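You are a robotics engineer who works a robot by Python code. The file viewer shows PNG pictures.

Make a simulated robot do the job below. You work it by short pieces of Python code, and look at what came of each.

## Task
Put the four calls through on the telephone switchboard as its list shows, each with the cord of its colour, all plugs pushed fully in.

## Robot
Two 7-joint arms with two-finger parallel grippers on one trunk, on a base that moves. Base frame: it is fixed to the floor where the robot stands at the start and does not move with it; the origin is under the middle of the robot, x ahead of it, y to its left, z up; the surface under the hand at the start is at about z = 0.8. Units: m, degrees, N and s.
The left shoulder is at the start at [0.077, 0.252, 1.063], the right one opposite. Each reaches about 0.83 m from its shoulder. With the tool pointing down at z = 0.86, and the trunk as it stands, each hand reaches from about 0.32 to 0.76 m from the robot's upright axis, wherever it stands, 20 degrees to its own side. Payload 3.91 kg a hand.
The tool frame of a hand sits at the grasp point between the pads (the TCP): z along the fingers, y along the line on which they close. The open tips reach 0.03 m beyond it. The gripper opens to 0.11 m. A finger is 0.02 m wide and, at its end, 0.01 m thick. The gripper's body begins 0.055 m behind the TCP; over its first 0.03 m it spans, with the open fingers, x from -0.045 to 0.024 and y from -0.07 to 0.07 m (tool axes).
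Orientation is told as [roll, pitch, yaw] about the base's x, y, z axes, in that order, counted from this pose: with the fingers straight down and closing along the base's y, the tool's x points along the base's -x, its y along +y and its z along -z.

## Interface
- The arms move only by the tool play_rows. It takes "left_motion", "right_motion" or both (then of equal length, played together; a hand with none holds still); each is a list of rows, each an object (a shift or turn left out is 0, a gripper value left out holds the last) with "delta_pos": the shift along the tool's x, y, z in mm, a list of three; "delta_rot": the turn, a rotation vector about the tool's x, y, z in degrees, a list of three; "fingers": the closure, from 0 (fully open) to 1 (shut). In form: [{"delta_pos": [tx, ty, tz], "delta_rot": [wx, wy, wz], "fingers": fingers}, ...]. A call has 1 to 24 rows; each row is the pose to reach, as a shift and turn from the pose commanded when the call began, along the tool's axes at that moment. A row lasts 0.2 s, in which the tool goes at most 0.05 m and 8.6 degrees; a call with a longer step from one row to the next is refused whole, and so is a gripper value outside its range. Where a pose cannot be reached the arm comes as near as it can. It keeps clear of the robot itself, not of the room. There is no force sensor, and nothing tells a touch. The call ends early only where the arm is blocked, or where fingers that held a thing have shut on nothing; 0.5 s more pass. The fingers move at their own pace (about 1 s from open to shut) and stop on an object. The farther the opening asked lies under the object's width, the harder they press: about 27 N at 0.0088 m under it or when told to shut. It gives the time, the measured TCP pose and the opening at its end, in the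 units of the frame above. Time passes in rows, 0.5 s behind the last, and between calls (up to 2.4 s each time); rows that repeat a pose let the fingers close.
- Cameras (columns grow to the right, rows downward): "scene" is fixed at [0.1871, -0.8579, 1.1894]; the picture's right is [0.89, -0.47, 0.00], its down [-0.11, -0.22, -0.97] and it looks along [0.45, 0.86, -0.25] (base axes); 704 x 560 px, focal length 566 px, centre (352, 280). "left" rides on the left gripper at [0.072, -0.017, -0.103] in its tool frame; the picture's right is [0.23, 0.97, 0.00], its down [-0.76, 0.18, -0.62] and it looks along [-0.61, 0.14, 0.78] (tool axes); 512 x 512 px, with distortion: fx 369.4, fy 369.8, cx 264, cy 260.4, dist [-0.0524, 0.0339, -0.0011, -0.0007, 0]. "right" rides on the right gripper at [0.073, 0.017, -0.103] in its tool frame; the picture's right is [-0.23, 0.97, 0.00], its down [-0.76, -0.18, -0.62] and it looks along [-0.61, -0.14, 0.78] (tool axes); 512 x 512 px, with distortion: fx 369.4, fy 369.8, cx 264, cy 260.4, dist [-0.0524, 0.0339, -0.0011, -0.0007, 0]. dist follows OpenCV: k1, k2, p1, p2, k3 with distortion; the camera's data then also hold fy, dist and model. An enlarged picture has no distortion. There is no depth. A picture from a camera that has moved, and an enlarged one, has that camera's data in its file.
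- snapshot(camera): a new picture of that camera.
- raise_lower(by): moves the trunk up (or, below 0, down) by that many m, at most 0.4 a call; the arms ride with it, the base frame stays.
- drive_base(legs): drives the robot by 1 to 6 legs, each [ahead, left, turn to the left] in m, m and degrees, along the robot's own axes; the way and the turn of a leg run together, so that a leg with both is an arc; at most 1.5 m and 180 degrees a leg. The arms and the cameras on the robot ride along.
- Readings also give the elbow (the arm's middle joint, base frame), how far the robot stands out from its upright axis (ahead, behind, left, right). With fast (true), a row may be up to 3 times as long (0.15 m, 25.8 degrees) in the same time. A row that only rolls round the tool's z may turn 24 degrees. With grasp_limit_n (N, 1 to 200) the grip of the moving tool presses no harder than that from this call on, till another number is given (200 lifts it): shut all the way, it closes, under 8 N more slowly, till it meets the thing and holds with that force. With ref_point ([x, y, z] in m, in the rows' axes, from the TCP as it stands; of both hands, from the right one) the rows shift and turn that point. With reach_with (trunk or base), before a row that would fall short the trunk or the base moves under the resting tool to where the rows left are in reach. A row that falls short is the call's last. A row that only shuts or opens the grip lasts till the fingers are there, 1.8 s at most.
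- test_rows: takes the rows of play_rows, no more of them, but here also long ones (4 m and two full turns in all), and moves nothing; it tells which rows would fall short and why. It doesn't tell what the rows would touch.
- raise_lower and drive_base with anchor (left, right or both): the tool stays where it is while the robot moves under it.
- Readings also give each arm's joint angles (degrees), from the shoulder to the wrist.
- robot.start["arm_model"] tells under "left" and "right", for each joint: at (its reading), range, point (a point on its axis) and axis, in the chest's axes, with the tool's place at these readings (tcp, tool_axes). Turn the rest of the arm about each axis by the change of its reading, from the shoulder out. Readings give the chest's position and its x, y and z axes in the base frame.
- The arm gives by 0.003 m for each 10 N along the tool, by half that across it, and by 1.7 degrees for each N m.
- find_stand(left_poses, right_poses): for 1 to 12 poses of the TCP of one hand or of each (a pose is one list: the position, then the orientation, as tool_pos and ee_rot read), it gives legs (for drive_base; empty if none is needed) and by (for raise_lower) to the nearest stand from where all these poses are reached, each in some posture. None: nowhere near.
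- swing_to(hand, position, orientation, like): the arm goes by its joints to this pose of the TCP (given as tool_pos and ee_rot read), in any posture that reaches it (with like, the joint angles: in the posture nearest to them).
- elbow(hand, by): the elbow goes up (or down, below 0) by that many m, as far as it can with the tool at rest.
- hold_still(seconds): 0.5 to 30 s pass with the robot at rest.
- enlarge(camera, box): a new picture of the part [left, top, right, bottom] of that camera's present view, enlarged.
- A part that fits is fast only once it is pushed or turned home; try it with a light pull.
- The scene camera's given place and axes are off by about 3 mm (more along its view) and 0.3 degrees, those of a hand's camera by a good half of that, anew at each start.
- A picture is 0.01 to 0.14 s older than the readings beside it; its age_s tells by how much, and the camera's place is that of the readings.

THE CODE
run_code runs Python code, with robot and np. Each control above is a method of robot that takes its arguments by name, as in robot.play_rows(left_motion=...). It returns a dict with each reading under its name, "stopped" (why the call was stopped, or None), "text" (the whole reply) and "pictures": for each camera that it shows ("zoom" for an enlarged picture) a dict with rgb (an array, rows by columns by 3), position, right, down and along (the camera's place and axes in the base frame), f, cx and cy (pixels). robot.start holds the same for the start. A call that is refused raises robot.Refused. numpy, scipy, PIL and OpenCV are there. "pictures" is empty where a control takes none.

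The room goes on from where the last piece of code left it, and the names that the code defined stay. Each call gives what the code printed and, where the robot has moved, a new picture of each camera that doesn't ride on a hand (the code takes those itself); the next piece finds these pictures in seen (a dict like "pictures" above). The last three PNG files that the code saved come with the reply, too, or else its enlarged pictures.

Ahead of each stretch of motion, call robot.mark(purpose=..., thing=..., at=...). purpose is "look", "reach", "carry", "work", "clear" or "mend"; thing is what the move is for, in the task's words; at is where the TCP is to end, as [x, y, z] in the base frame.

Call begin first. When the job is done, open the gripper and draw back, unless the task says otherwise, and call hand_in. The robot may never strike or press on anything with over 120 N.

Request:
begin()

```text
The code runs in /workdir/runs/start0.
time: 0.0
left_tool_pos: [0.5659, 0.1923, 1.0102]
left_ee_rot: [-0.1, 0.0, 0.1]
left_grip_width: 0.1099
left_joint angles: [132.1, 33.5, -81.2, 85.1, -82.7, 104.9, -126.8]
left_elbow: [0.3634, 0.4092, 1.1194]
right_tool_pos: [0.3922, -0.1828, 1.0514]
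right_ee_rot: [0.0, 0.0, 0.0]
right_grip_width: 0.1098
right_joint angles: [127.3, 41.5, -61.0, 121.0, -68.5, 115.2, -94.7]
right_elbow: [0.3428, -0.4545, 1.1016]
trunk travel left (down, up): [-0.326, 0.189]
robot x, y, heading: [0.0015, 0.0006, 0.3]
stands out: [0.618, 0.311, 0.484, 0.528]
chest position: [0.0603, 0.0007, 1.0738]
chest axes: [[0.8461, 0.0, -0.533], [0.0, 1.0, 0.0], [0.533, 0.0, 0.8461]]
at 0 s; pictures: scene
```

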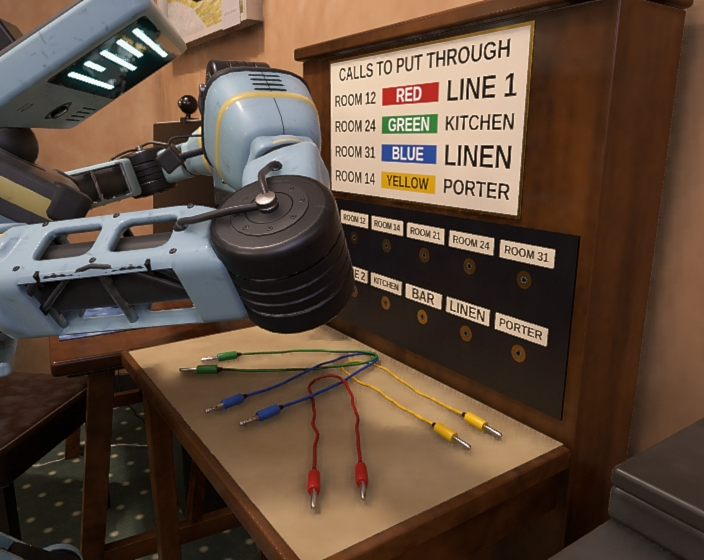

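```python
import numpy as np, cv2, json
from PIL import Image
print(robot.start.keys())
print(robot.start['text'])
print(robot.start['arm_model'])
def save(p,name):
    Image.fromarray(p['rgb']).save(name)
for c in ['left','right']:
    r=robot.snapshot(camera=c)
    p=r['pictures'][c]
    save(p,c+'.png')
    print({k:v for k,v in p.items() if k!='rgb'})
r=robot.enlarge(camera='scene',box=[160,310,530,530]); save(r['pictures']['zoom'],'z.png')
print({k:v for k,v in r['pictures']['zoom'].items() if k!='rgb'}, r['pictures']['zoom']['rgb'].shape)
```

```text
dict_keys(['stopped', 'text', 'time', 'left_tool_pos', 'left_ee_rot', 'left_grip_width', 'left_joint angles', 'left_elbow', 'right_tool_pos', 'right_ee_rot', 'right_grip_width', 'right_joint angles', 'right_elbow', 'trunk travel left (down, up)', 'robot x, y, heading', 'stands out', 'chest position', 'chest axes', 'pictures', 'arm_model'])
time: 0.0
left_tool_pos: [0.5659, 0.1923, 1.0102]
left_ee_rot: [-0.1, 0.0, 0.1]
left_grip_width: 0.1099
left_joint angles: [132.1, 33.5, -81.2, 85.1, -82.7, 104.9, -126.8]
left_elbow: [0.3634, 0.4092, 1.1194]
right_tool_pos: [0.3922, -0.1828, 1.0514]
right_ee_rot: [0.0, 0.0, 0.0]
right_grip_width: 0.1098
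right_joint angles: [127.3, 41.5, -61.0, 121.0, -68.5, 115.2, -94.7]
right_elbow: [0.3428, -0.4545, 1.1016]
trunk travel left (down, up): [-0.326, 0.189]
robot x, y, heading: [0.0015, 0.0006, 0.3]
stands out: [0.618, 0.311, 0.484, 0.528]
chest position: [0.0603, 0.0007, 1.0738]
chest axes: [[0.8461, 0.0, -0.533], [0.0, 1.0, 0.0], [0.533, 0.0, 0.8461]]
{'left': {'at': [132.14, 33.55, -81.16, 85.13, -82.72, 104.88, -126.82], 'range': [[-66.0, 170.0], [-23.0, 147.0], [-147.0, 147.0], [2.0, 144.0], [-164.0, 164.0], [-115.0, 115.0], [-172.0, 172.0]], 'point': [[0.02, 0.182, 0.0], [0.02, 0.252, 0.0], [0.0817, 0.3072, 0.0558], [0.2347, 0.4112, 0.2005], [0.2871, 0.3538, 0.2677], [0.3609, 0.1922, 0.3776], [0.3902, 0.1921, 0.3311]], 'axis': [[0.0, -1.0, 0.0], [-0.6709, 0.0, 0.7415], [-0.618, -0.5526, -0.5592], [0.7259, -0.1281, -0.6757], [-0.3532, 0.7737, -0.5261], [0.6774, 0.5993, 0.4266], [-0.533, 0.0001, 0.8461]], 'slides': [False, False, False, False, False, False, False], 'tcp': [0.4622, 0.1921, 0.2168], 'tool_axes': [[-0.8461, 0.0, -0.533], [0.0001, 1.0, -0.0001], [0.533, -0.0001, -0.8461]]}, 'right': {'at': [127.3, 41.48, -60.96, 120.96, -68.51, 115.16, -94.67], 'range': [[-66.0, 170.0], [-23.0, 147.0], [-147.0, 147.0], [2.0, 144.0], [-164.0, 164.0], [-115.0, 115.0], [-172.0, 172.0]], 'point': [[0.02, -0.182, 0.0], [0.02, -0.252, 0.0], [0.0795, -0.3181, 0.0453], [0.2234, -0.4528, 0.1732], [0.2251, -0.371, 0.2354], [0.1909, -0.1825, 0.3187], [0.2202, -0.1825, 0.2721]], 'axis': [[0.0, -1.0, 0.0], [0.6059, 0.0, -0.7955], [0.596, -0.6623, 0.454], [-0.7855, -0.3637, 0.5007], [-0.1639, 0.9024, 0.3984], [-0.843, 0.0816, -0.5317], [0.5335, -0.0008, -0.8458]], 'slides': [False, False, False, False, False, False, False], 'tcp': [0.2923, -0.1826, 0.1579], 'tool_axes': [[-0.8458, 0.0002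, -0.5335], [0.0007, 1.0, -0.0006], [0.5335, -0.0008, -0.8458]]}}
{'position': array([0.4942, 0.1755, 1.1139]), 'right': array([-0.2279,  0.9737, -0.0013]), 'down': array([0.7622, 0.1791, 0.6221]), 'along': array([ 0.6059,  0.1408, -0.783 ]), 'f': 369.4, 'cx': 264.0, 'cy': 260.4, 'fy': 369.8, 'dist': array([-0.0524,  0.0339, -0.0011, -0.0007,  0.    ]), 'model': 'radial', 'age_s': 0.127}
{'position': array([ 0.3183, -0.1664,  1.1557]), 'right': array([ 2.277e-01,  9.737e-01, -8.000e-04]), 'down': array([ 0.7615, -0.1776,  0.6233]), 'along': array([ 0.6069, -0.1425, -0.7819]), 'f': 369.4, 'cx': 264.0, 'cy': 260.4, 'fy': 369.8, 'dist': array([-0.0524,  0.0339, -0.0011, -0.0007,  0.    ]), 'model': 'radial', 'age_s': 0.107}
{'position': array([ 0.1871, -0.8579,  1.1894]), 'right': array([ 0.8851, -0.4655,  0.    ]), 'down': array([-0.1145, -0.2178, -0.9693]), 'along': array([ 0.4511,  0.8579, -0.2461]), 'f': 1077.0, 'cx': 365.3, 'cy': 27.2, 'age_s': 0.099} (560, 704, 3)
at 0 s; pictures: left.png, right.png, z.png
```

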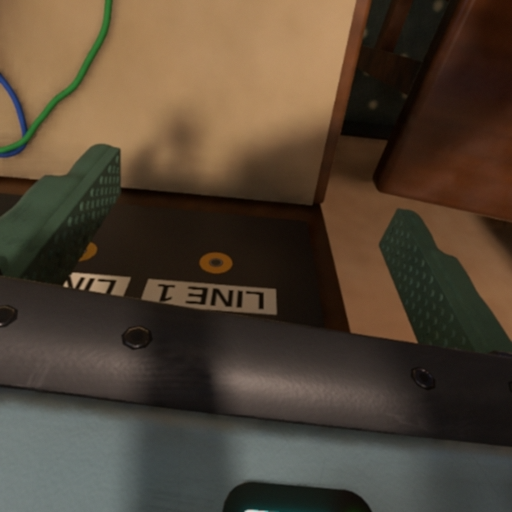

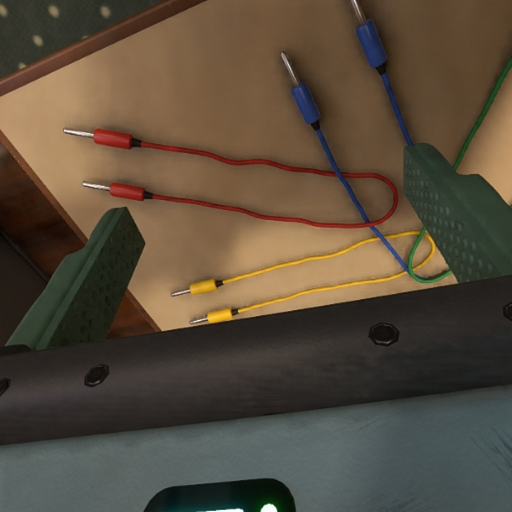

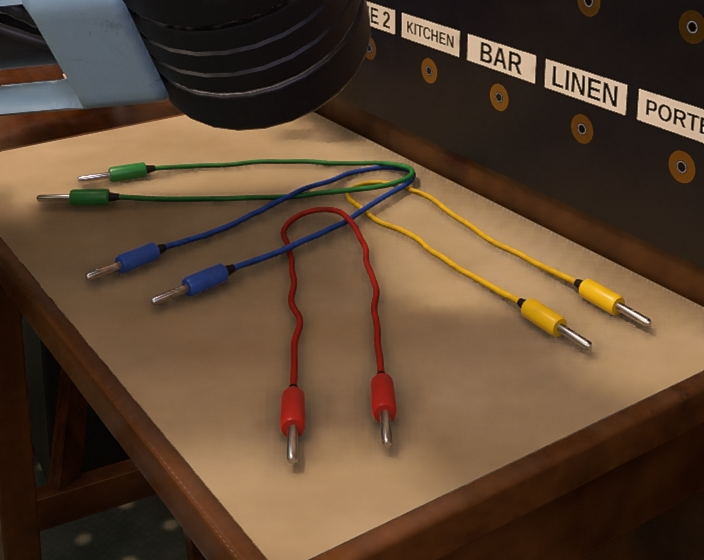

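```python
Z={}
def zoom(cam,box,name):
    r=robot.enlarge(camera=cam,box=box); p=r['pictures']['zoom']; save(p,name+'.png'); Z[name]=p; return p
zoom('scene',[330,190,590,400],'panel')
zoom('scene',[295,330,405,410],'cross')
zoom('right',[330,150,480,300],'cross_r')
P0={c:robot.snapshot(camera=c)['pictures'][c] for c in ['scene','left','right']}
```

```text
at 0 s; pictures: panel.png, cross.png, cross_r.png
```

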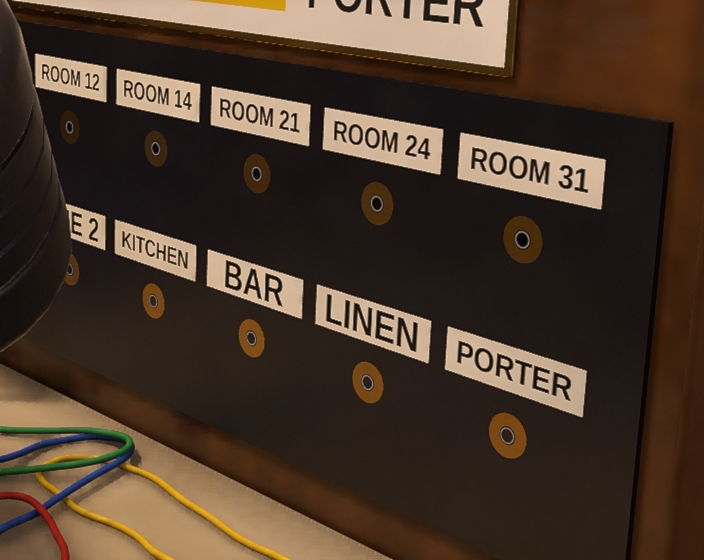

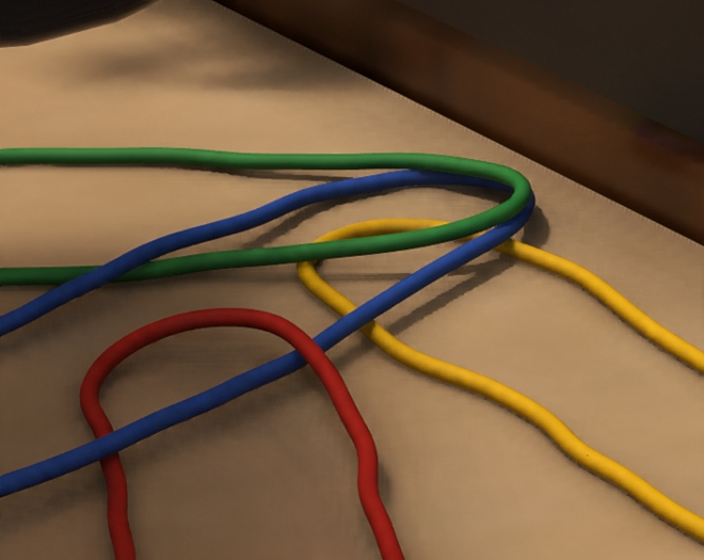

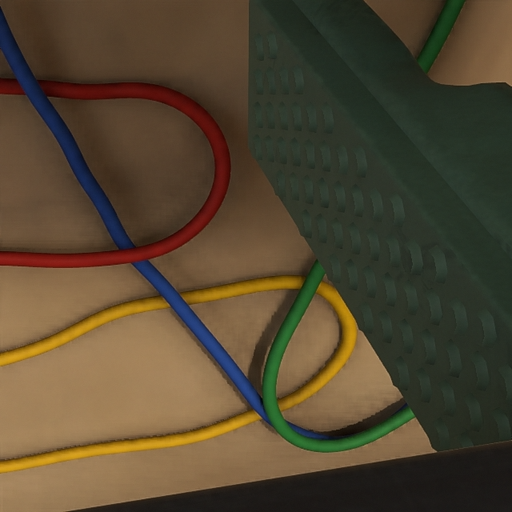

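```python
from scipy.spatial.transform import Rotation as Rot
def ray(p,u,v):
    if 'dist' in p and p['dist'] is not None:
        K=np.array([[p['f'],0,p['cx']],[0,p.get('fy',p['f']),p['cy']],[0,0,1.]])
        x,y=cv2.undistortPoints(np.array([[[u,v]]],float),K,np.array(p['dist'],float))[0,0]
    else:
        x=(u-p['cx'])/p['f']; y=(v-p['cy'])/p['f']
    d=np.array(p['right'])*x+np.array(p['down'])*y+np.array(p['along'])
    return np.array(p['position'],float), d/np.linalg.norm(d)
def proj(p,X):
    X=np.array(X,float)-p['position']
    c=np.array([X@p['right'],X@p['down'],X@p['along']])
    if 'dist' in p and p['dist'] is not None:
        K=np.array([[p['f'],0,p['cx']],[0,p.get('fy',p['f']),p['cy']],[0,0,1.]])
        return cv2.projectPoints(c.reshape(1,3),np.zeros(3),np.zeros(3),K,np.array(p['dist'],float))[0].ravel()
    return np.array([p['cx']+p['f']*c[0]/c[2],p['cy']+p['f']*c[1]/c[2]])
def onplane(p,u,v,axis,val):
    o,d=ray(p,u,v); return o+d*(val-o[axis])/d[axis]
def tri(*obs):
    A=np.zeros((3,3));b=np.zeros(3);rs=[]
    for p,u,v in obs:
        o,d=ray(p,u,v);M=np.eye(3)-np.outer(d,d);A+=M;b+=M@o;rs.append((o,M))
    X=np.linalg.solve(A,b)
    return X,[round(1000*np.linalg.norm(M@(X-o)),2) for o,M in rs]
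np.set_printoptions(precision=4,suppress=True)
zoom('scene',[280,430,400,525],'red_s')
zoom('right',[50,105,170,225],'red_r')
zoom('left',[60,190,290,330],'line1_l')
```

```text
at 0 s; pictures: red_s.png, red_r.png, line1_l.png
```

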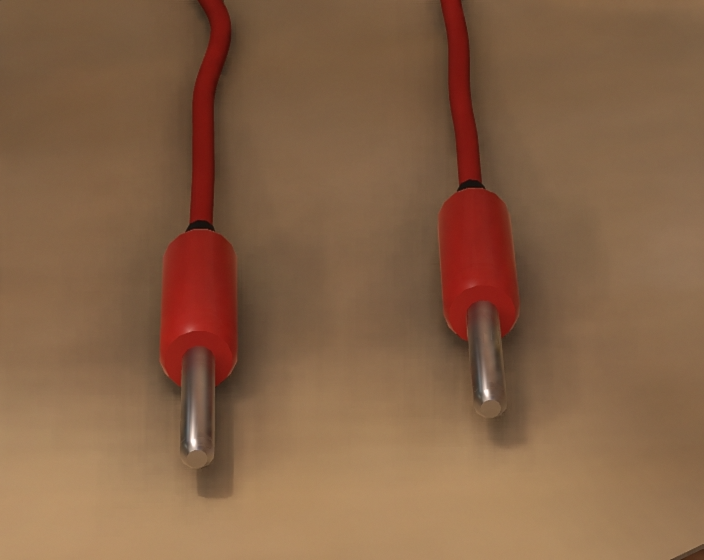

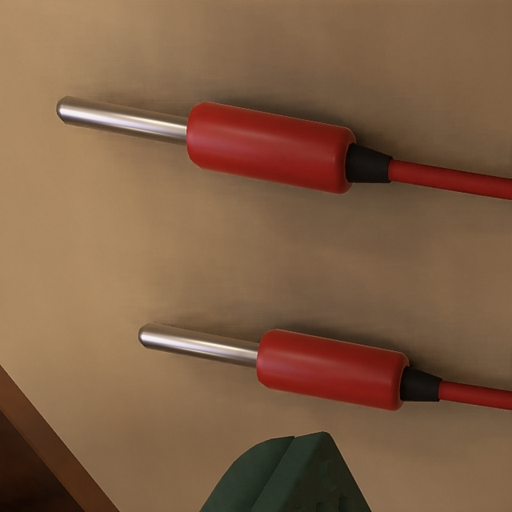

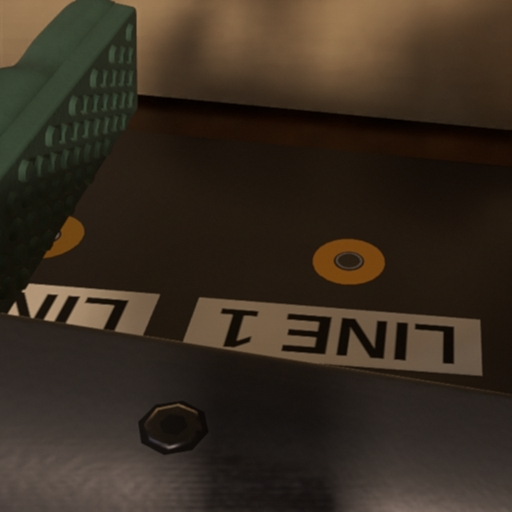

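```python
a=tri((Z['red_s'],196,459),(Z['red_r'],57,108));print(a)
b=tri((Z['red_s'],490,409),(Z['red_r'],139,335));print(b)
a2=tri((Z['red_s'],199,363),(Z['red_r'],188,133));print(a2)
b2=tri((Z['red_s'],483,318),(Z['red_r'],258,357));print(b2)
z=a[0][2]
for uv in [(57,108),(188,133),(350,161),(391,169),(139,335),(258,357),(405,382),(440,391),(270,113),(258,181),(130,106),(126,135)]:
    print(uv,onplane(Z['red_r'],*uv,2,z))
zoom('scene',[170,335,290,435],'gb_s')
zoom('right',[260,0,400,140],'blue_r')
zoom('scene',[415,395,515,465],'yel_s')
```

```text
(array([ 0.3916, -0.3793,  0.8092]), [np.float64(1.19), np.float64(1.19)])
(array([ 0.4459, -0.391 ,  0.809 ]), [np.float64(0.78), np.float64(0.78)])
(array([ 0.4035, -0.3535,  0.8092]), [np.float64(1.29), np.float64(1.29)])
(array([ 0.4584, -0.3654,  0.8087]), [np.float64(0.9), np.float64(0.9)])
(57, 108) [ 0.3904 -0.3788  0.8092]
(188, 133) [ 0.4022 -0.3531  0.8092]
(350, 161) [ 0.4165 -0.3202  0.8092]
(391, 169) [ 0.4204 -0.3118  0.8092]
(139, 335) [ 0.445  -0.3905  0.8092]
(258, 357) [ 0.4572 -0.3648  0.8092]
(405, 382) [ 0.472  -0.332   0.8092]
(440, 391) [ 0.4764 -0.3244  0.8092]
(270, 113) [ 0.4023 -0.3328  0.8092]
(258, 181) [ 0.416  -0.343   0.8092]
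(130, 106) [ 0.3937 -0.3626  0.8092]
(126, 135) [ 0.3994 -0.367   0.8092]
at 0 s; pictures: gb_s.png, blue_r.png, yel_s.png
```

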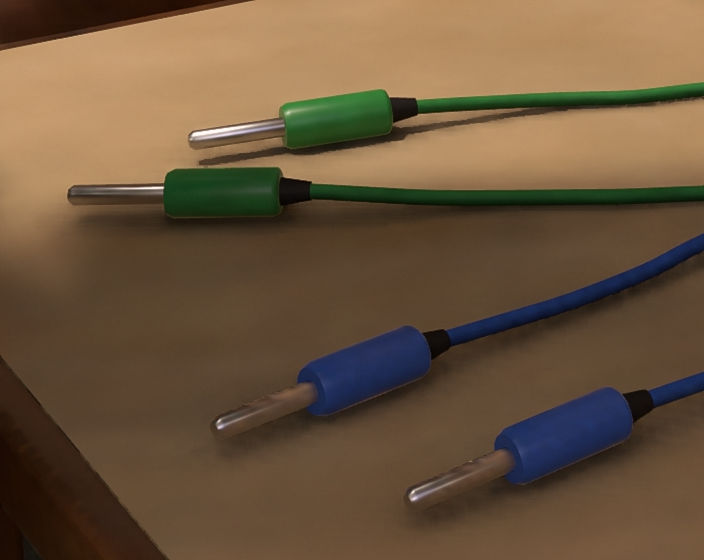

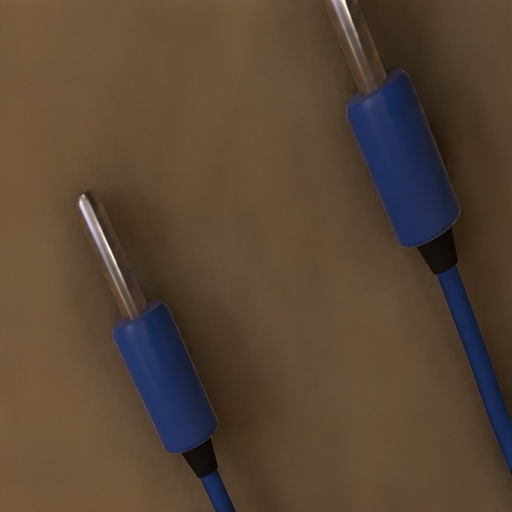

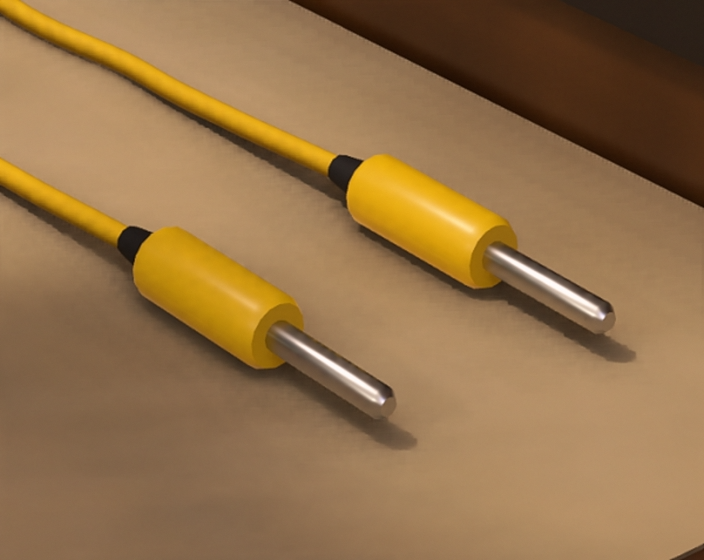

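```python
zoom('right',[160,255,260,345],'yel_r')
z=0.8085
for nm,pic,pts in [('G1(far)','gb_s',[(190,140),(285,126),(391,111)]),('G2(near)','gb_s',[(69,195),(165,193),(281,192)]),
                   ('B1(left)','gb_s',[(215,429),(310,392),(424,347)]),('B2(right)','gb_s',[(409,498),(508,459),(624,409)]),
                   ('B2r','blue_r',[(84,194),(137,314),(195,444)]),('B1r','blue_r',[(375,88),(433,235)]),
                   ('Y1','yel_s',[(387,406),(280,336),(155,255)]),('Y2','yel_s',[(607,320),(496,256),(368,183)])]:
    print(nm,[onplane(Z[pic],*uv,2,z) for uv in pts])
# panel
jpx={'R12':(69,127),'R14':(155,148),'R21':(256.5,173.5),'R24':(376.5,203),'R31':(522,239.5),'KIT':(153,301),'BAR':(251,338),'LIN':(367,382.5),'POR':(507,436)}
for X in [0.66,0.68,0.70,0.72]:
    print(X,{k:onplane(Z['panel'],*v,0,X)[1:] for k,v in jpx.items()})
    print('   L1',onplane(Z['line1_l'],348.5,260.5,0,X), 'L2',onplane(Z['line1_l'],47,234,0,X))
print('desk back edge',onplane(P0['left'],120,188,2,0.8),onplane(P0['left'],312,205,2,0.8), onplane(P0['left'],357,0,2,0.8))
print('desk',[onplane(P0['scene'],*uv,2,0.8) for uv in [(128,351),(325,324),(564,445),(322,558)]])
```

```text
G1(far) [array([0.3849, 0.0879, 0.8085]), array([0.4143, 0.0855, 0.8085]), array([0.4478, 0.0823, 0.8085])]
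G2(near) [array([0.3425, 0.0614, 0.8085]), array([0.3684, 0.0495, 0.8085]), array([0.3995, 0.034 , 0.8085])]
B1(left) [array([ 0.345 , -0.1084,  0.8085]), array([ 0.372 , -0.0994,  0.8085]), array([ 0.4062, -0.0877,  0.8085])]
B2(right) [array([ 0.3782, -0.1662,  0.8085]), array([ 0.406 , -0.1584,  0.8085]), array([ 0.4412, -0.1466,  0.8085])]
B2r [array([ 0.3749, -0.1637,  0.8085]), array([ 0.4032, -0.1562,  0.8085]), array([ 0.4375, -0.1469,  0.8085])]
B1r [array([ 0.3693, -0.0965,  0.8085]), array([ 0.4021, -0.085 ,  0.8085])]
Y1 [array([ 0.6165, -0.3609,  0.8085]), array([ 0.6146, -0.3325,  0.8085]), array([ 0.6121, -0.297 ,  0.8085])]
Y2 [array([ 0.6722, -0.3562,  0.8085]), array([ 0.6699, -0.3279,  0.8085]), array([ 0.6669, -0.2932,  0.8085])]
0.66 {'R12': array([0.0342, 1.012 ]), 'R14': array([-0.0783,  1.0165]), 'R21': array([-0.1863,  1.0204]), 'R24': array([-0.2887,  1.0244]), 'R31': array([-0.387 ,  1.0279]), 'KIT': array([-0.0787,  0.9189]), 'BAR': array([-0.1861,  0.9253]), 'LIN': array([-0.2886,  0.931 ]), 'POR': array([-0.387 ,  0.9367])}
   L1 [0.66   0.1793 0.9118] L2 [0.66   0.0919 0.9243]
0.68 {'R12': array([0.0719, 1.0045]), 'R14': array([-0.0454,  1.0092]), 'R21': array([-0.1579,  1.0132]), 'R24': array([-0.2647,  1.0174]), 'R31': array([-0.367 ,  1.0211]), 'KIT': array([-0.0457,  0.9074]), 'BAR': array([-0.1577,  0.9141]), 'LIN': array([-0.2646,  0.9201]), 'POR': array([-0.3671,  0.926 ])}
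   L1 [0.68   0.1797 0.8874] L2 [0.68   0.0818 0.9015]
0.7 {'R12': array([0.1096, 0.997 ]), 'R14': array([-0.0124,  1.0018]), 'R21': array([-0.1295,  1.0061]), 'R24': array([-0.2406,  1.0104]), 'R31': array([-0.3471,  1.0142]), 'KIT': array([-0.0128,  0.896 ]), 'BAR': array([-0.1292,  0.9029]), 'LIN': array([-0.2405,  0.9092]), 'POR': array([-0.3472,  0.9153])}
   L1 [0.7    0.1802 0.863 ] L2 [0.7    0.0717 0.8786]
0.72 {'R12': array([0.1474, 0.9895]), 'R14': array([0.0206, 0.9945]), 'R21': array([-0.1011,  0.9989]), 'R24': array([-0.2165,  1.0034]), 'R31': array([-0.3272,  1.0074]), 'KIT': array([0.0202, 0.8845]), 'BAR': array([-0.1008,  0.8918]), 'LIN': array([-0.2164,  0.8983]), 'POR': array([-0.3273,  0.9046])}
   L1 [0.72   0.1807 0.8386] L2 [0.72   0.0616 0.8557]
desk back edge [0.6833 0.0795 0.8   ] [0.6596 0.2617 0.8   ] [0.4946 0.2425 0.8   ]
desk [array([0.2787, 0.2168, 0.8   ]), array([0.6716, 0.1877, 0.8   ]), array([ 0.739 , -0.4012,  0.8   ]), array([ 0.3747, -0.4397,  0.8   ])]
at 0 s; pictures: yel_r.png
```

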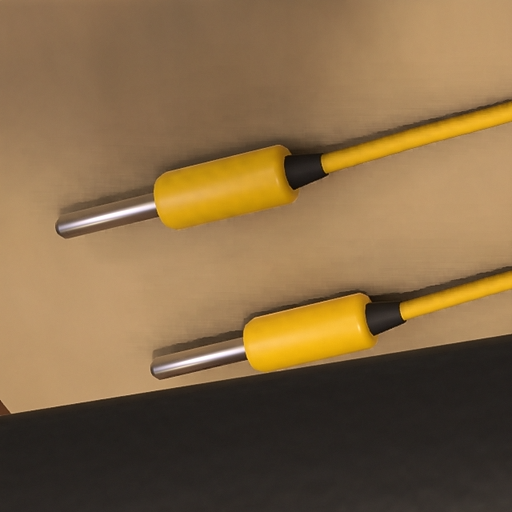

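```python
from scipy.optimize import least_squares
def ringcenter(p,guess,rad):
    im=p['rgb'].astype(float); R,G,B=im[...,0],im[...,1],im[...,2]
    s=cv2.GaussianBlur(R-B,(0,0),1)
    yy,xx=np.mgrid[:s.shape[0],:s.shape[1]]
    m=(xx-guess[0])**2+(yy-guess[1])**2<rad**2
    th=(np.percentile(s[m],95)+np.percentile(s[m],15))/2
    mask=((s>th)&m).astype(np.uint8)
    cs,_=cv2.findContours(mask,cv2.RETR_EXTERNAL,cv2.CHAIN_APPROX_NONE)
    c=max(cs,key=cv2.contourArea)
    return cv2.fitEllipse(c)
JO={}
for k,v in jpx.items():
    o,d=ray(Z['panel'],*v); u=proj(P0['scene'],o+d)
    p=robot.enlarge(camera='scene',box=[int(u[0]-58),int(u[1]-46),int(u[0]+58),int(u[1]+46)])['pictures']['zoom']
    g=proj(p,o+d)
    rad={'R12':50,'R14':55,'R21':60,'R24':66,'R31':72,'KIT':55,'BAR':60,'LIN':66,'POR':72}[k]
    e=ringcenter(p,g,rad); print(k,g,np.round(e[0],1),np.round(e[1],1),p['f'])
    JO[k]=(p,)+e[0]
e=ringcenter(Z['line1_l'],(348,260),42);print(e)
JO['L1']=(Z['line1_l'],)+e[0]
idx={'R12':(1,1),'R14':(2,1),'R21':(3,1),'R24':(4,1),'R31':(5,1),'KIT':(2,0),'BAR':(3,0),'LIN':(4,0),'POR':(5,0),'L1':(0,0),'L2':(1,0),'R11':(0,1)}
def jack(k,q):
    i,j=idx[k]; x0,y0,z0,yaw,dy,dz=q[:6]
    return np.array([x0+np.sin(yaw)*dy*i,y0-np.cos(yaw)*dy*i,z0+dz*j])
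def res(q):
    out=[]
    for k,(p,u,v) in JO.items():
        o,d=ray(p,u,v); X=jack(k,q)-o; out+=list((X-d*(X@d))*1000)
    return out
s=least_squares(res,[0.68,0.18,0.89,0.12,0.1,0.1]);Q=s.x;print(Q,np.degrees(Q[3]),np.round(s.fun,2))
for k in idx: print(k,jack(k,Q))
print([tri((Z['yel_s'],*a),(Z['yel_r'],*b)) for a,b in [((387,406),(57,228)),((607,320),(152,368)),((280,336),(157,204)),((496,256),(246,348))]])
print(tri((Z['gb_s'],409,498),(Z['blue_r'],84,194)))
```

```text
R12 [356.9814 283.9564] [359.1 283.7] [42.2 75.9] 3435.3
R14 [352.5241 283.1606] [354.6 283.9] [49.4 82. ] 3435.3
R21 [352.8482 280.5087] [353.8 280.3] [58.6 88.7] 3435.3
R24 [352.8829 280.9634] [354.4 281.6] [70.4 97.3] 3435.3
R31 [356.3631 285.1539] [357.9 284.8] [ 86.  107.8] 3435.3
KIT [353.9857 285.495 ] [355.  284.9] [46.9 79.7] 3435.3
BAR [352.5434 284.7188] [353.6 284.6] [55.2 86.9] 3435.3
LIN [355.5734 282.8156] [357.2 282. ] [65.7 95.5] 3435.3
POR [352.6339 283.301 ] [353.9 281.7] [ 78.7 106.8] 3435.3
((348.25201416015625, 261.4085693359375), (44.81367874145508, 71.1353759765625), 91.81056213378906)
[0.6726 0.1795 0.8975 0.1246 0.0993 0.1052] 7.1394057610398844 [-0.37  0.19 -0.04 -0.1   0.06 -0.01  0.03 -0.02 -0.01  0.05 -0.03  0.01
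 -0.04  0.05  0.05 -0.06 -0.04 -0.22  0.09 -0.13 -0.17  0.08 -0.07 -0.02
  0.    0.08  0.15  0.32 -0.08  0.26]
R12 [0.6849 0.0809 1.0027]
R14 [ 0.6973 -0.0176  1.0027]
R21 [ 0.7096 -0.1162  1.0027]
R24 [ 0.722  -0.2147  1.0027]
R31 [ 0.7343 -0.3133  1.0027]
KIT [ 0.6973 -0.0176  0.8975]
BAR [ 0.7096 -0.1162  0.8975]
LIN [ 0.722  -0.2147  0.8975]
POR [ 0.7343 -0.3133  0.8975]
L1 [0.6726 0.1795 0.8975]
L2 [0.6849 0.0809 0.8975]
R11 [0.6726 0.1795 1.0027]
[(array([ 0.6162, -0.361 ,  0.8085]), [np.float64(0.25), np.float64(0.25)]), (array([ 0.6721, -0.3561,  0.8082]), [np.float64(0.34), np.float64(0.34)]), (array([ 0.6139, -0.3331,  0.8088]), [np.float64(0.31), np.float64(0.31)]), (array([ 0.6695, -0.3282,  0.8086]), [np.float64(0.13), np.float64(0.13)])]
(array([ 0.3769, -0.1641,  0.8072]), [np.float64(1.82), np.float64(1.82)])
at 0 s; pictures: 024_zoom.png, 025_zoom.png, 026_zoom.png
```

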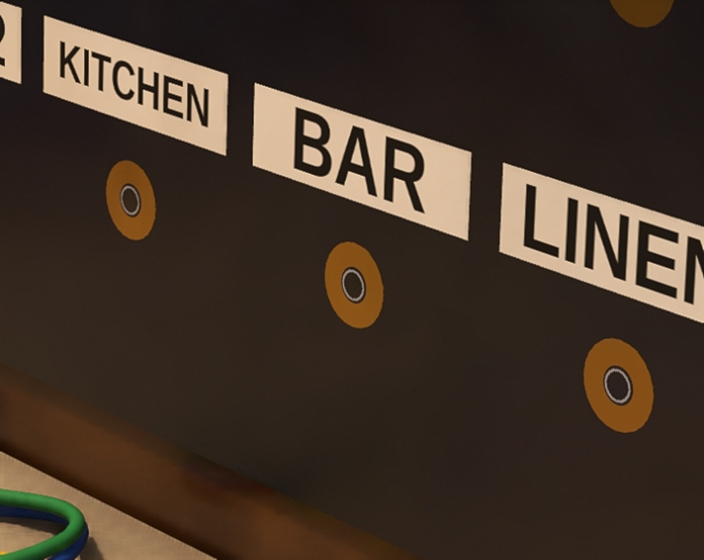

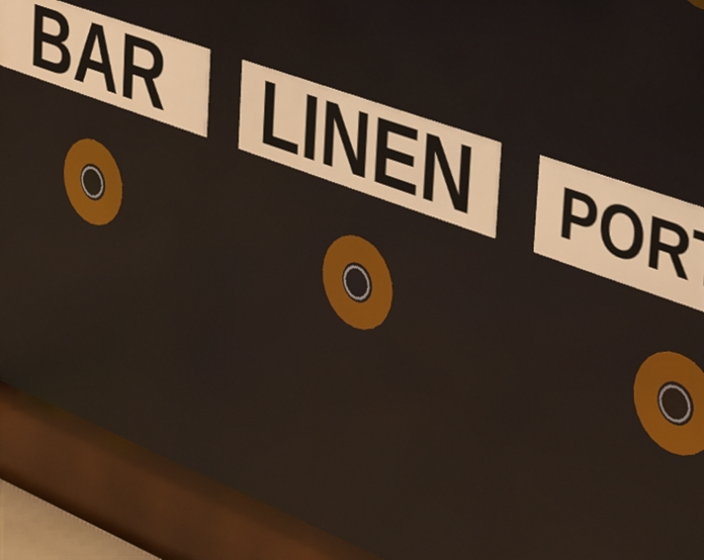

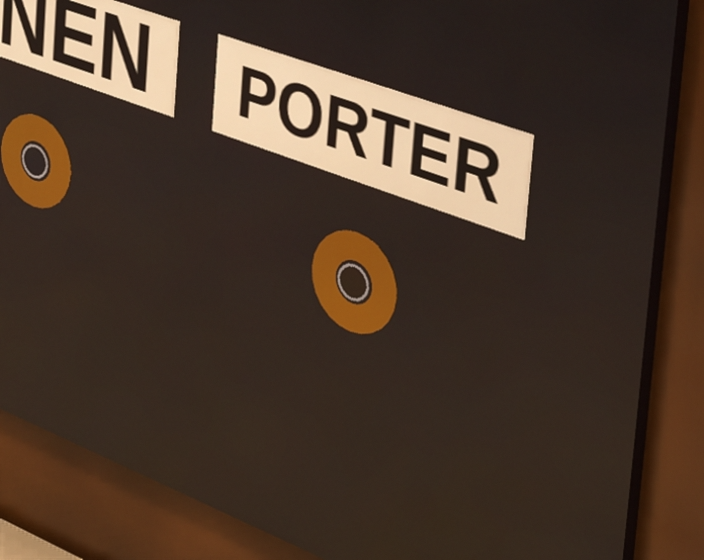

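```python
import time,datetime
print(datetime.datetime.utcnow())
def projN(p,X):
    X=np.array(X,float).reshape(-1,3)-p['position']
    c=np.stack([X@p['right'],X@p['down'],X@p['along']],1)
    x=c[:,0]/c[:,2];y=c[:,1]/c[:,2]
    if 'dist' in p and p['dist'] is not None:
        k1,k2,p1,p2,k3=p['dist'];r2=x*x+y*y;f=1+k1*r2+k2*r2*r2
        x,y=x*f+2*p1*x*y+p2*(r2+2*x*x),y*f+p1*(r2+2*y*y)+2*p2*x*y
    return np.stack([p['cx']+p['f']*x,p['cy']+p.get('fy',p['f'])*y],1)
def topdown(p,z=0.804,xr=(0.25,0.78),yr=(-0.46,0.28),s=1200,grid=True):
    H=int((xr[1]-xr[0])*s);W=int((yr[1]-yr[0])*s)
    ii,jj=np.mgrid[:H,:W]
    X=np.stack([xr[1]-ii/s,yr[1]-jj/s,np.full(ii.shape,z)],-1)
    uv=projN(p,X).reshape(H,W,2).astype(np.float32)
    im=cv2.remap(p['rgb'],uv[...,0],uv[...,1],cv2.INTER_LINEAR)
    if grid:
        for x in np.arange(0.3,0.8,0.1):
            i=int((xr[1]-x)*s);cv2.line(im,(0,i),(W,i),(90,90,90),1);cv2.putText(im,'%.1f'%x,(2,i-2),0,0.45,(255,255,255),1)
        for y in np.arange(-0.4,0.3,0.1):
            j=int((yr[1]-y)*s);cv2.line(im,(j,0),(j,H),(90,90,90),1);cv2.putText(im,'%.1f'%y,(j+2,12),0,0.45,(255,255,255),1)
    return im
pz=robot.enlarge(camera='scene',box=[160,290,530,530])['pictures']['zoom']
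Image.fromarray(topdown(pz)).save('top.png')
R0=np.diag([-1.,1,-1])
def rpy2R(rpy): return Rot.from_euler('xyz',rpy,degrees=True).as_matrix()@R0
def R2rpy(R): return Rot.from_matrix(R@R0.T).as_euler('xyz',degrees=True)
st=robot.snapshot(camera='left')
def fingerview(p,tcp,R,y,s=5000):
    zz,xx=np.mgrid[-0.05:0.045:1/s,-0.035:0.035:1/s]
    X=np.stack([xx,np.full(xx.shape,y),zz],-1)@R.T+tcp
    uv=projN(p,X).reshape(xx.shape+(2,)).astype(np.float32)
    im=cv2.remap(p['rgb'],uv[...,0],uv[...,1],cv2.INTER_LINEAR)
    im=np.clip(im.astype(float)*1.8,0,255).astype(np.uint8)
    for x in np.arange(-0.03,0.031,0.01): j=int((x+0.035)*s);cv2.line(im,(j,0),(j,999),(255,255,255) if abs(x)<1e-6 else (120,120,120),1)
    for z in np.arange(-0.04,0.041,0.01): i=int((z+0.05)*s);cv2.line(im,(0,i),(999,i),(255,255,255) if abs(z)<1e-6 else (120,120,120),1)
    return im
ims=[]
for h in ['left','right']:
    for y in [-0.055,0.055]:
        ims.append(fingerview(P0[h],np.array(st[h+'_tool_pos']),rpy2R(st[h+'_ee_rot']),y))
Image.fromarray(np.hstack(ims)).save('fing.png')
print(st['text'])
```

```text
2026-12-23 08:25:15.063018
Traceback (most recent call last):
  File "code7", line 42, in <module>
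    ims.append(fingerview(P0[h],np.array(st[h+'_tool_pos']),rpy2R(st[h+'_ee_rot']),y))
                                         ~~^^^^^^^^^^^^^^^
KeyError: 'left_tool_pos'
at 0 s; pictures: top.png
```

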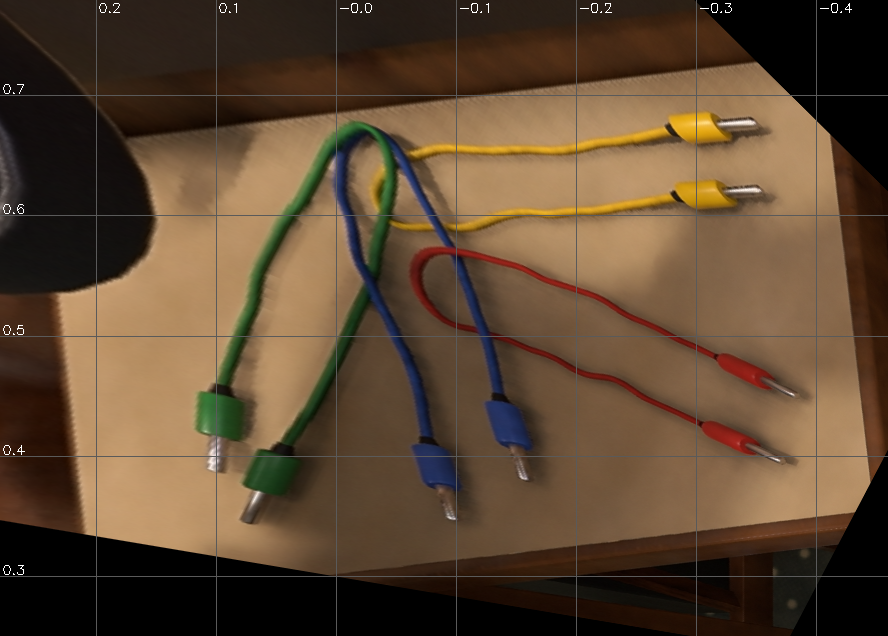

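```python
st=robot.start
ims=[]
for h in ['left','right']:
    for y in [-0.055,0.055]:
        ims.append(fingerview(P0[h],np.array(st[h+'_tool_pos']),rpy2R(st[h+'_ee_rot']),y))
Image.fromarray(np.hstack(ims)).save('fing.png')
AM=robot.start['arm_model']
def chestT(st):
    return np.array(st['chest position']),np.array(st['chest axes']).T
def rodr(a,t):
    K=np.array([[0,-a[2],a[1]],[a[2],0,-a[0]],[-a[1],a[0],0]]);return np.eye(3)+np.sin(t)*K+(1-np.cos(t))*K@K
AMn={h:dict(at=np.array(AM[h]['at']),pt=np.array(AM[h]['point']),ax=np.array(AM[h]['axis'])/np.linalg.norm(AM[h]['axis'],axis=1)[:,None],tcp=np.array(AM[h]['tcp']),R=np.array(AM[h]['tool_axes']).T,rng=np.array(AM[h]['range'])) for h in AM}
def fk(h,q,ch):
    m=AMn[h];R=ch[1].copy();t=ch[0].copy();pts=[];axs=[]
    for i in range(7):
        pts.append(R@m['pt'][i]+t);axs.append(R@m['ax'][i])
        Ri=rodr(m['ax'][i],np.radians(q[i]-m['at'][i]))
        t=t+R@(m['pt'][i]-Ri@m['pt'][i]);R=R@Ri
    return R@m['tcp']+t,R@m['R'],np.array(pts),np.array(axs)
for h in ['left','right']:
    p,R,pts,axs=fk(h,st[h+'_joint angles'],chestT(st));print(h,p,R2rpy(R));print(pts)
zoom('scene',[0,0,380,340],'robot')
```

```text
left [0.5668 0.1926 1.0103] [ 0.0315  0.0934 -0.0008]
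[[0.0772 0.1827 1.0631]
 [0.0772 0.2527 1.0631]
 [0.1592 0.3078 1.0774]
 [0.3659 0.4116 1.1182]
 [0.4461 0.3542 1.147 ]
 [0.5671 0.1925 1.2004]
 [0.5671 0.1925 1.1454]]
right [ 0.3916 -0.1821  1.0514] [-0.1313 -0.0091  0.0319]
[[ 0.0772 -0.1813  1.0631]
 [ 0.0772 -0.2513  1.0631]
 [ 0.1517 -0.3174  1.0698]
 [ 0.3416 -0.4522  1.1012]
 [ 0.3762 -0.3703  1.1529]
 [ 0.3916 -0.1818  1.2415]
 [ 0.3915 -0.1818  1.1864]]
at 0 s; pictures: fing.png, robot.png
```

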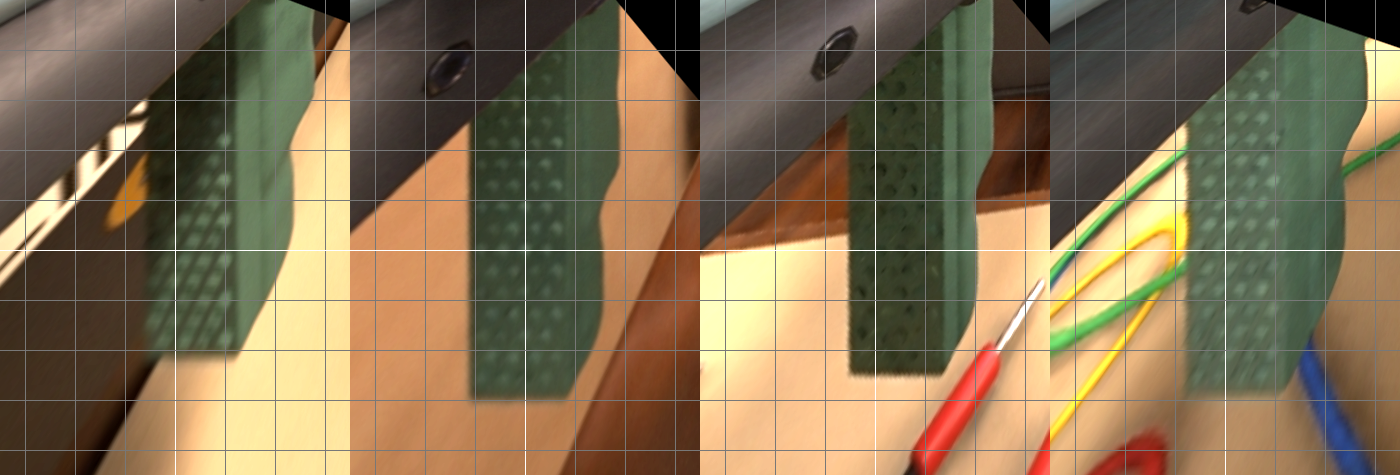

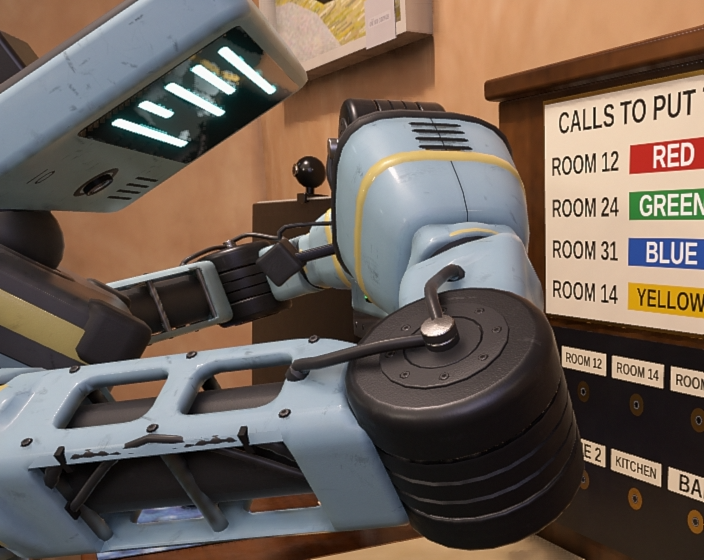

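```python
YAWB=np.degrees(Q[3]); NB=np.array([np.cos(Q[3]),np.sin(Q[3]),0]); LB=np.array([-NB[1],NB[0],0]); UP=np.array([0,0,1.])
def handR(yaw,tilt,roll=0):
    a=np.array([np.cos(np.radians(yaw)),np.sin(np.radians(yaw)),0]);t=np.radians(tilt)
    u=rodr(a,np.radians(roll))@UP
    z=a*np.sin(t)-u*np.cos(t);x=-a*np.cos(t)-u*np.sin(t)
    return np.stack([x,np.cross(z,x),z],1)
def ik(h,p,R,q0,ch,iters=80):
    m=AMn[h];q=np.array(q0,float)
    for it in range(iters):
        pp,RR,pts,axs=fk(h,q,ch)
        e=np.r_[p-pp,0.3*Rot.from_matrix(R@RR.T).as_rotvec()]
        if np.linalg.norm(e)<2e-4: break
        J=np.vstack([np.cross(axs,pp-pts).T,0.3*axs.T])
        for rep in range(3):
            dq=np.degrees(J.T@np.linalg.solve(J@J.T+1e-4*np.eye(6),e))
            bad=((q<=m['rng'][:,0]+1e-6)&(dq<0))|((q>=m['rng'][:,1]-1e-6)&(dq>0))
            if not bad.any():break
            J[:,bad]=0
        dq*=min(1,20/max(np.abs(dq).max(),1e-9))
        q=np.clip(q+dq,m['rng'][:,0],m['rng'][:,1])
    return q,np.linalg.norm(e),pts[3]
plugs={'R1':([0.410,-0.337],-114),'R2':([0.465,-0.349],-114.8),'G1':([0.431,0.084],175),'G2':([0.384,0.042],154),'B1':([0.387,-0.092],-161),'B2':([0.421,-0.152],-164),'Y1':([0.613,-0.315],-86),'Y2':([0.668,-0.3105],-85)}
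ch=chestT(robot.start)
rs=np.random.RandomState(0)
def best(h,p,R,n=30,ch=ch):
    m=AMn[h];out=[]
    for i in range(n):
        q0=np.clip(m['at']+rs.randn(7)*[25,25,30,15,40,20,120],m['rng'][:,0],m['rng'][:,1])
        q,e,el=ik(h,p,R,q0,ch)
        if e<1e-3 and el[2]>0.95: out.append((np.minimum(q-m['rng'][:,0],m['rng'][:,1]-q).min(),q,el))
    out.sort(key=lambda t:-t[0]);return out
TILT=27
for k,(xy,yaw) in plugs.items():
    R=handR(yaw,TILT);p=np.r_[xy,0.8085]-R[:,2]*0.023
    for h in ['left','right']:
        o=best(h,p,R,15)
        print(k,h,(round(o[0][0]),np.round(o[0][1]),o[0][2]) if o else None)
for k in ['L1','R12','KIT','R14','LIN','R24','POR','R31']:
  for roll in [-20,0,20]:
    R=handR(YAWB,TILT,roll);p=jack(k,Q)-NB*0.02-R[:,2]*0.023
    for h in ['left','right']:
        o=best(h,p,R,15)
        if o: print(k,roll,h,(round(o[0][0]),np.round(o[0][1]),o[0][2]))
```

```text
R1 left None
R1 right (21, array([ 141.,   50., -125.,  119.,  -90.,   94.,   -1.]), array([ 0.3027, -0.4913,  1.1203]))
R2 left None
R2 right (18, array([ 135.,   48., -118.,  106.,  -91.,   97.,   -9.]), array([ 0.316 , -0.4821,  1.101 ]))
G1 left (29, array([ 134.,   18., -118.,   92.,  -54.,   80.,   57.]), array([0.3979, 0.3294, 1.1171]))
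G1 right (20, array([119.,  -3., -97.,  70., -65.,  89.,  76.]), array([ 0.4075, -0.206 ,  1.0389]))
G2 left (17, array([118.,  13., -96.,  96., -72.,  98.,  58.]), array([0.407 , 0.2993, 1.0361]))
G2 right (35, array([114.,  14., -91.,  96., -73.,  80., 106.]), array([ 0.4039, -0.3014,  1.0138]))
B1 left (26, array([115.,   3., -92.,  85., -70.,  82.,  99.]), array([0.4083, 0.2394, 1.0198]))
B1 right (30, array([ 130.,   20., -111.,  102.,  -63.,   85.,   56.]), array([ 0.3972, -0.3416,  1.0968]))
B2 left (11, array([109., -12., -82.,  61., -80.,  93.,  89.]), array([0.3895, 0.1572, 0.9926]))
B2 right (29, array([ 133.,   28., -115.,  100.,  -62.,   86.,   48.]), array([ 0.3816, -0.3822,  1.1069]))
Y1 left None
Y1 right (26, array([ 130.,   31., -115.,   78.,  -99.,   89.,  -47.]), array([ 0.375 , -0.4   ,  1.0926]))
Y2 left None
Y2 right (26, array([ 125.,   23., -110.,   59., -101.,   89.,  -58.]), array([ 0.3946, -0.3557,  1.0695]))
L1 -20 left (48, array([ 117.,   43.,  -81.,   96., -109.,   67., -112.]), array([0.3416, 0.4561, 1.0441]))
L1 0 left (39, array([ 131.,   33.,  -98.,   92., -108.,   76., -111.]), array([0.3694, 0.4098, 1.1032]))
L1 20 left (30, array([ 140.,   20., -114.,   86., -104.,   82., -112.]), array([0.3874, 0.3424, 1.1492]))
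L1 20 right (12, array([ 122.,  -11.,  -86.,   52., -106.,   62., -116.]), array([ 0.3985, -0.1592,  1.0618]))
R12 -20 left (37, array([ 127.,   26.,  -76.,   85., -105.,   78., -109.]), array([0.3879, 0.3714, 1.0949]))
R12 -20 right (3, array([ 136.,  -20.,  -89.,   36., -113.,   93., -138.]), array([ 0.3707, -0.1075,  1.1331]))
R12 0 left (30, array([ 138.,   16.,  -92.,   76., -100.,   85., -113.]), array([0.3926, 0.3166, 1.153 ]))
R12 0 right (16, array([ 138.,   -7.,  -93.,   53.,  -96.,   79., -126.]), array([ 0.3918, -0.1833,  1.1532]))
R12 20 left (22, array([ 144.,    4., -105.,   65.,  -98.,   93., -120.]), array([0.3903, 0.2477, 1.1798]))
R12 20 right (28, array([ 136.,    5.,  -91.,   65.,  -89.,   65., -120.]), array([ 0.4017, -0.2494,  1.1432]))
KIT -20 left (35, array([ 124.,   12.,  -90.,   75., -110.,   65., -100.]), array([0.4088, 0.2934, 1.0717]))
KIT -20 right (25, array([ 124.,    2.,  -91.,   65., -121.,   90., -128.]), array([ 0.4106, -0.2301,  1.0744]))
KIT 0 left (23, array([ 126.,    0.,  -91.,   62., -112.,   81., -109.]), array([0.4096, 0.2242, 1.0826]))
KIT 0 right (34, array([ 126.,   11.,  -92.,   73., -108.,   75., -123.]), array([ 0.4087, -0.2881,  1.0852]))
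KIT 20 left (9, array([ 125.,  -14.,  -93.,   41., -119.,   93., -123.]), array([0.3917, 0.1405, 1.0754]))
KIT 20 right (43, array([ 122.,   20.,  -87.,   78., -101.,   61., -122.]), array([ 0.3995, -0.3396,  1.0617]))
R14 -20 left (33, array([ 129.,   10.,  -80.,   71., -106.,   76., -106.]), array([0.4069, 0.2821, 1.1092]))
R14 -20 right (23, array([ 138.,   -0.,  -95.,   60., -107.,   92., -133.]), array([ 0.3979, -0.2201,  1.1519]))
R14 0 left (21, array([ 137.,   -2.,  -90.,   56., -102.,   86., -115.]), array([0.3983, 0.212 , 1.1461]))
R14 0 right (33, array([ 136.,   10.,  -89.,   68., -100.,   82., -128.]), array([ 0.4009, -0.2776,  1.142 ]))
R14 20 left (5, array([ 134.,  -18.,  -87.,   33., -117.,   99., -132.]), array([0.3777, 0.1218, 1.1281]))
R14 20 right (41, array([ 128.,   18.,  -78.,   74.,  -97.,   73., -126.]), array([ 0.4003, -0.3274,  1.1022]))
LIN -20 right (36, array([ 131.,   28., -102.,   80., -114.,   78., -136.]), array([ 0.3816, -0.3833,  1.1037]))
LIN 0 right (33, array([ 133.,   35., -103.,   80.,  -98.,   64., -139.]), array([ 0.363 , -0.4183,  1.1094]))
LIN 20 right (25, array([ 119.,   41.,  -83.,   77.,  -90.,   62., -147.]), array([ 0.3475, -0.4476,  1.0531]))
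R24 -20 right (29, array([ 141.,   27., -100.,   76., -106.,   84., -143.]), array([ 0.373 , -0.375 ,  1.1574]))
R24 0 right (27, array([ 132.,   33.,  -84.,   75., -100.,   81., -145.]), array([ 0.3667, -0.4092,  1.1177]))
R24 20 right (24, array([ 125.,   38.,  -74.,   73.,  -90.,   75., -148.]), array([ 0.356 , -0.4341,  1.0865]))
POR -20 right (29, array([ 140.,   36., -117.,   79., -105.,   65., -143.]), array([ 0.3538, -0.4239,  1.1369]))
POR 0 right (18, array([ 132.,   43., -103.,   74.,  -93.,   62., -154.]), array([ 0.3381, -0.4564,  1.1024]))
POR 20 right (8, array([ 113.,   45.,  -71.,   67.,  -88.,   68., -164.]), array([ 0.3301, -0.4677,  1.0336]))
R31 -20 right (18, array([ 138.,   37.,  -95.,   74., -109.,   83., -154.]), array([ 0.352 , -0.4266,  1.1371]))
R31 0 right (14, array([ 138.,   41.,  -95.,   69.,  -91.,   75., -158.]), array([ 0.3389, -0.4461,  1.1359]))
R31 20 right (9, array([ 117.,   40.,  -55.,   62.,  -97.,   85., -163.]), array([ 0.3493, -0.4452,  1.056 ]))
at 0 s; pictures: none, as the robot has not moved
```

```python
def tiles(ps,name,gain=1.6):
    Image.fromarray(np.hstack([np.clip(p['rgb']*gain,0,255).astype(np.uint8) for p in ps])).save(name)
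def zq(cam,box): return robot.enlarge(camera=cam,box=[int(b) for b in box])['pictures']['zoom']
F={}
F['l-']=zq('left',[60,135,150,225]);F['l+']=zq('left',[355,195,445,285])
F['r-']=zq('right',[80,195,170,285]);F['r+']=zq('right',[375,130,465,220])
tiles([F['l-'],F['l+']],'fl.png');tiles([F['r-'],F['r+']],'fr.png')
```

```text
at 0 s; pictures: fl.png, fr.png
```

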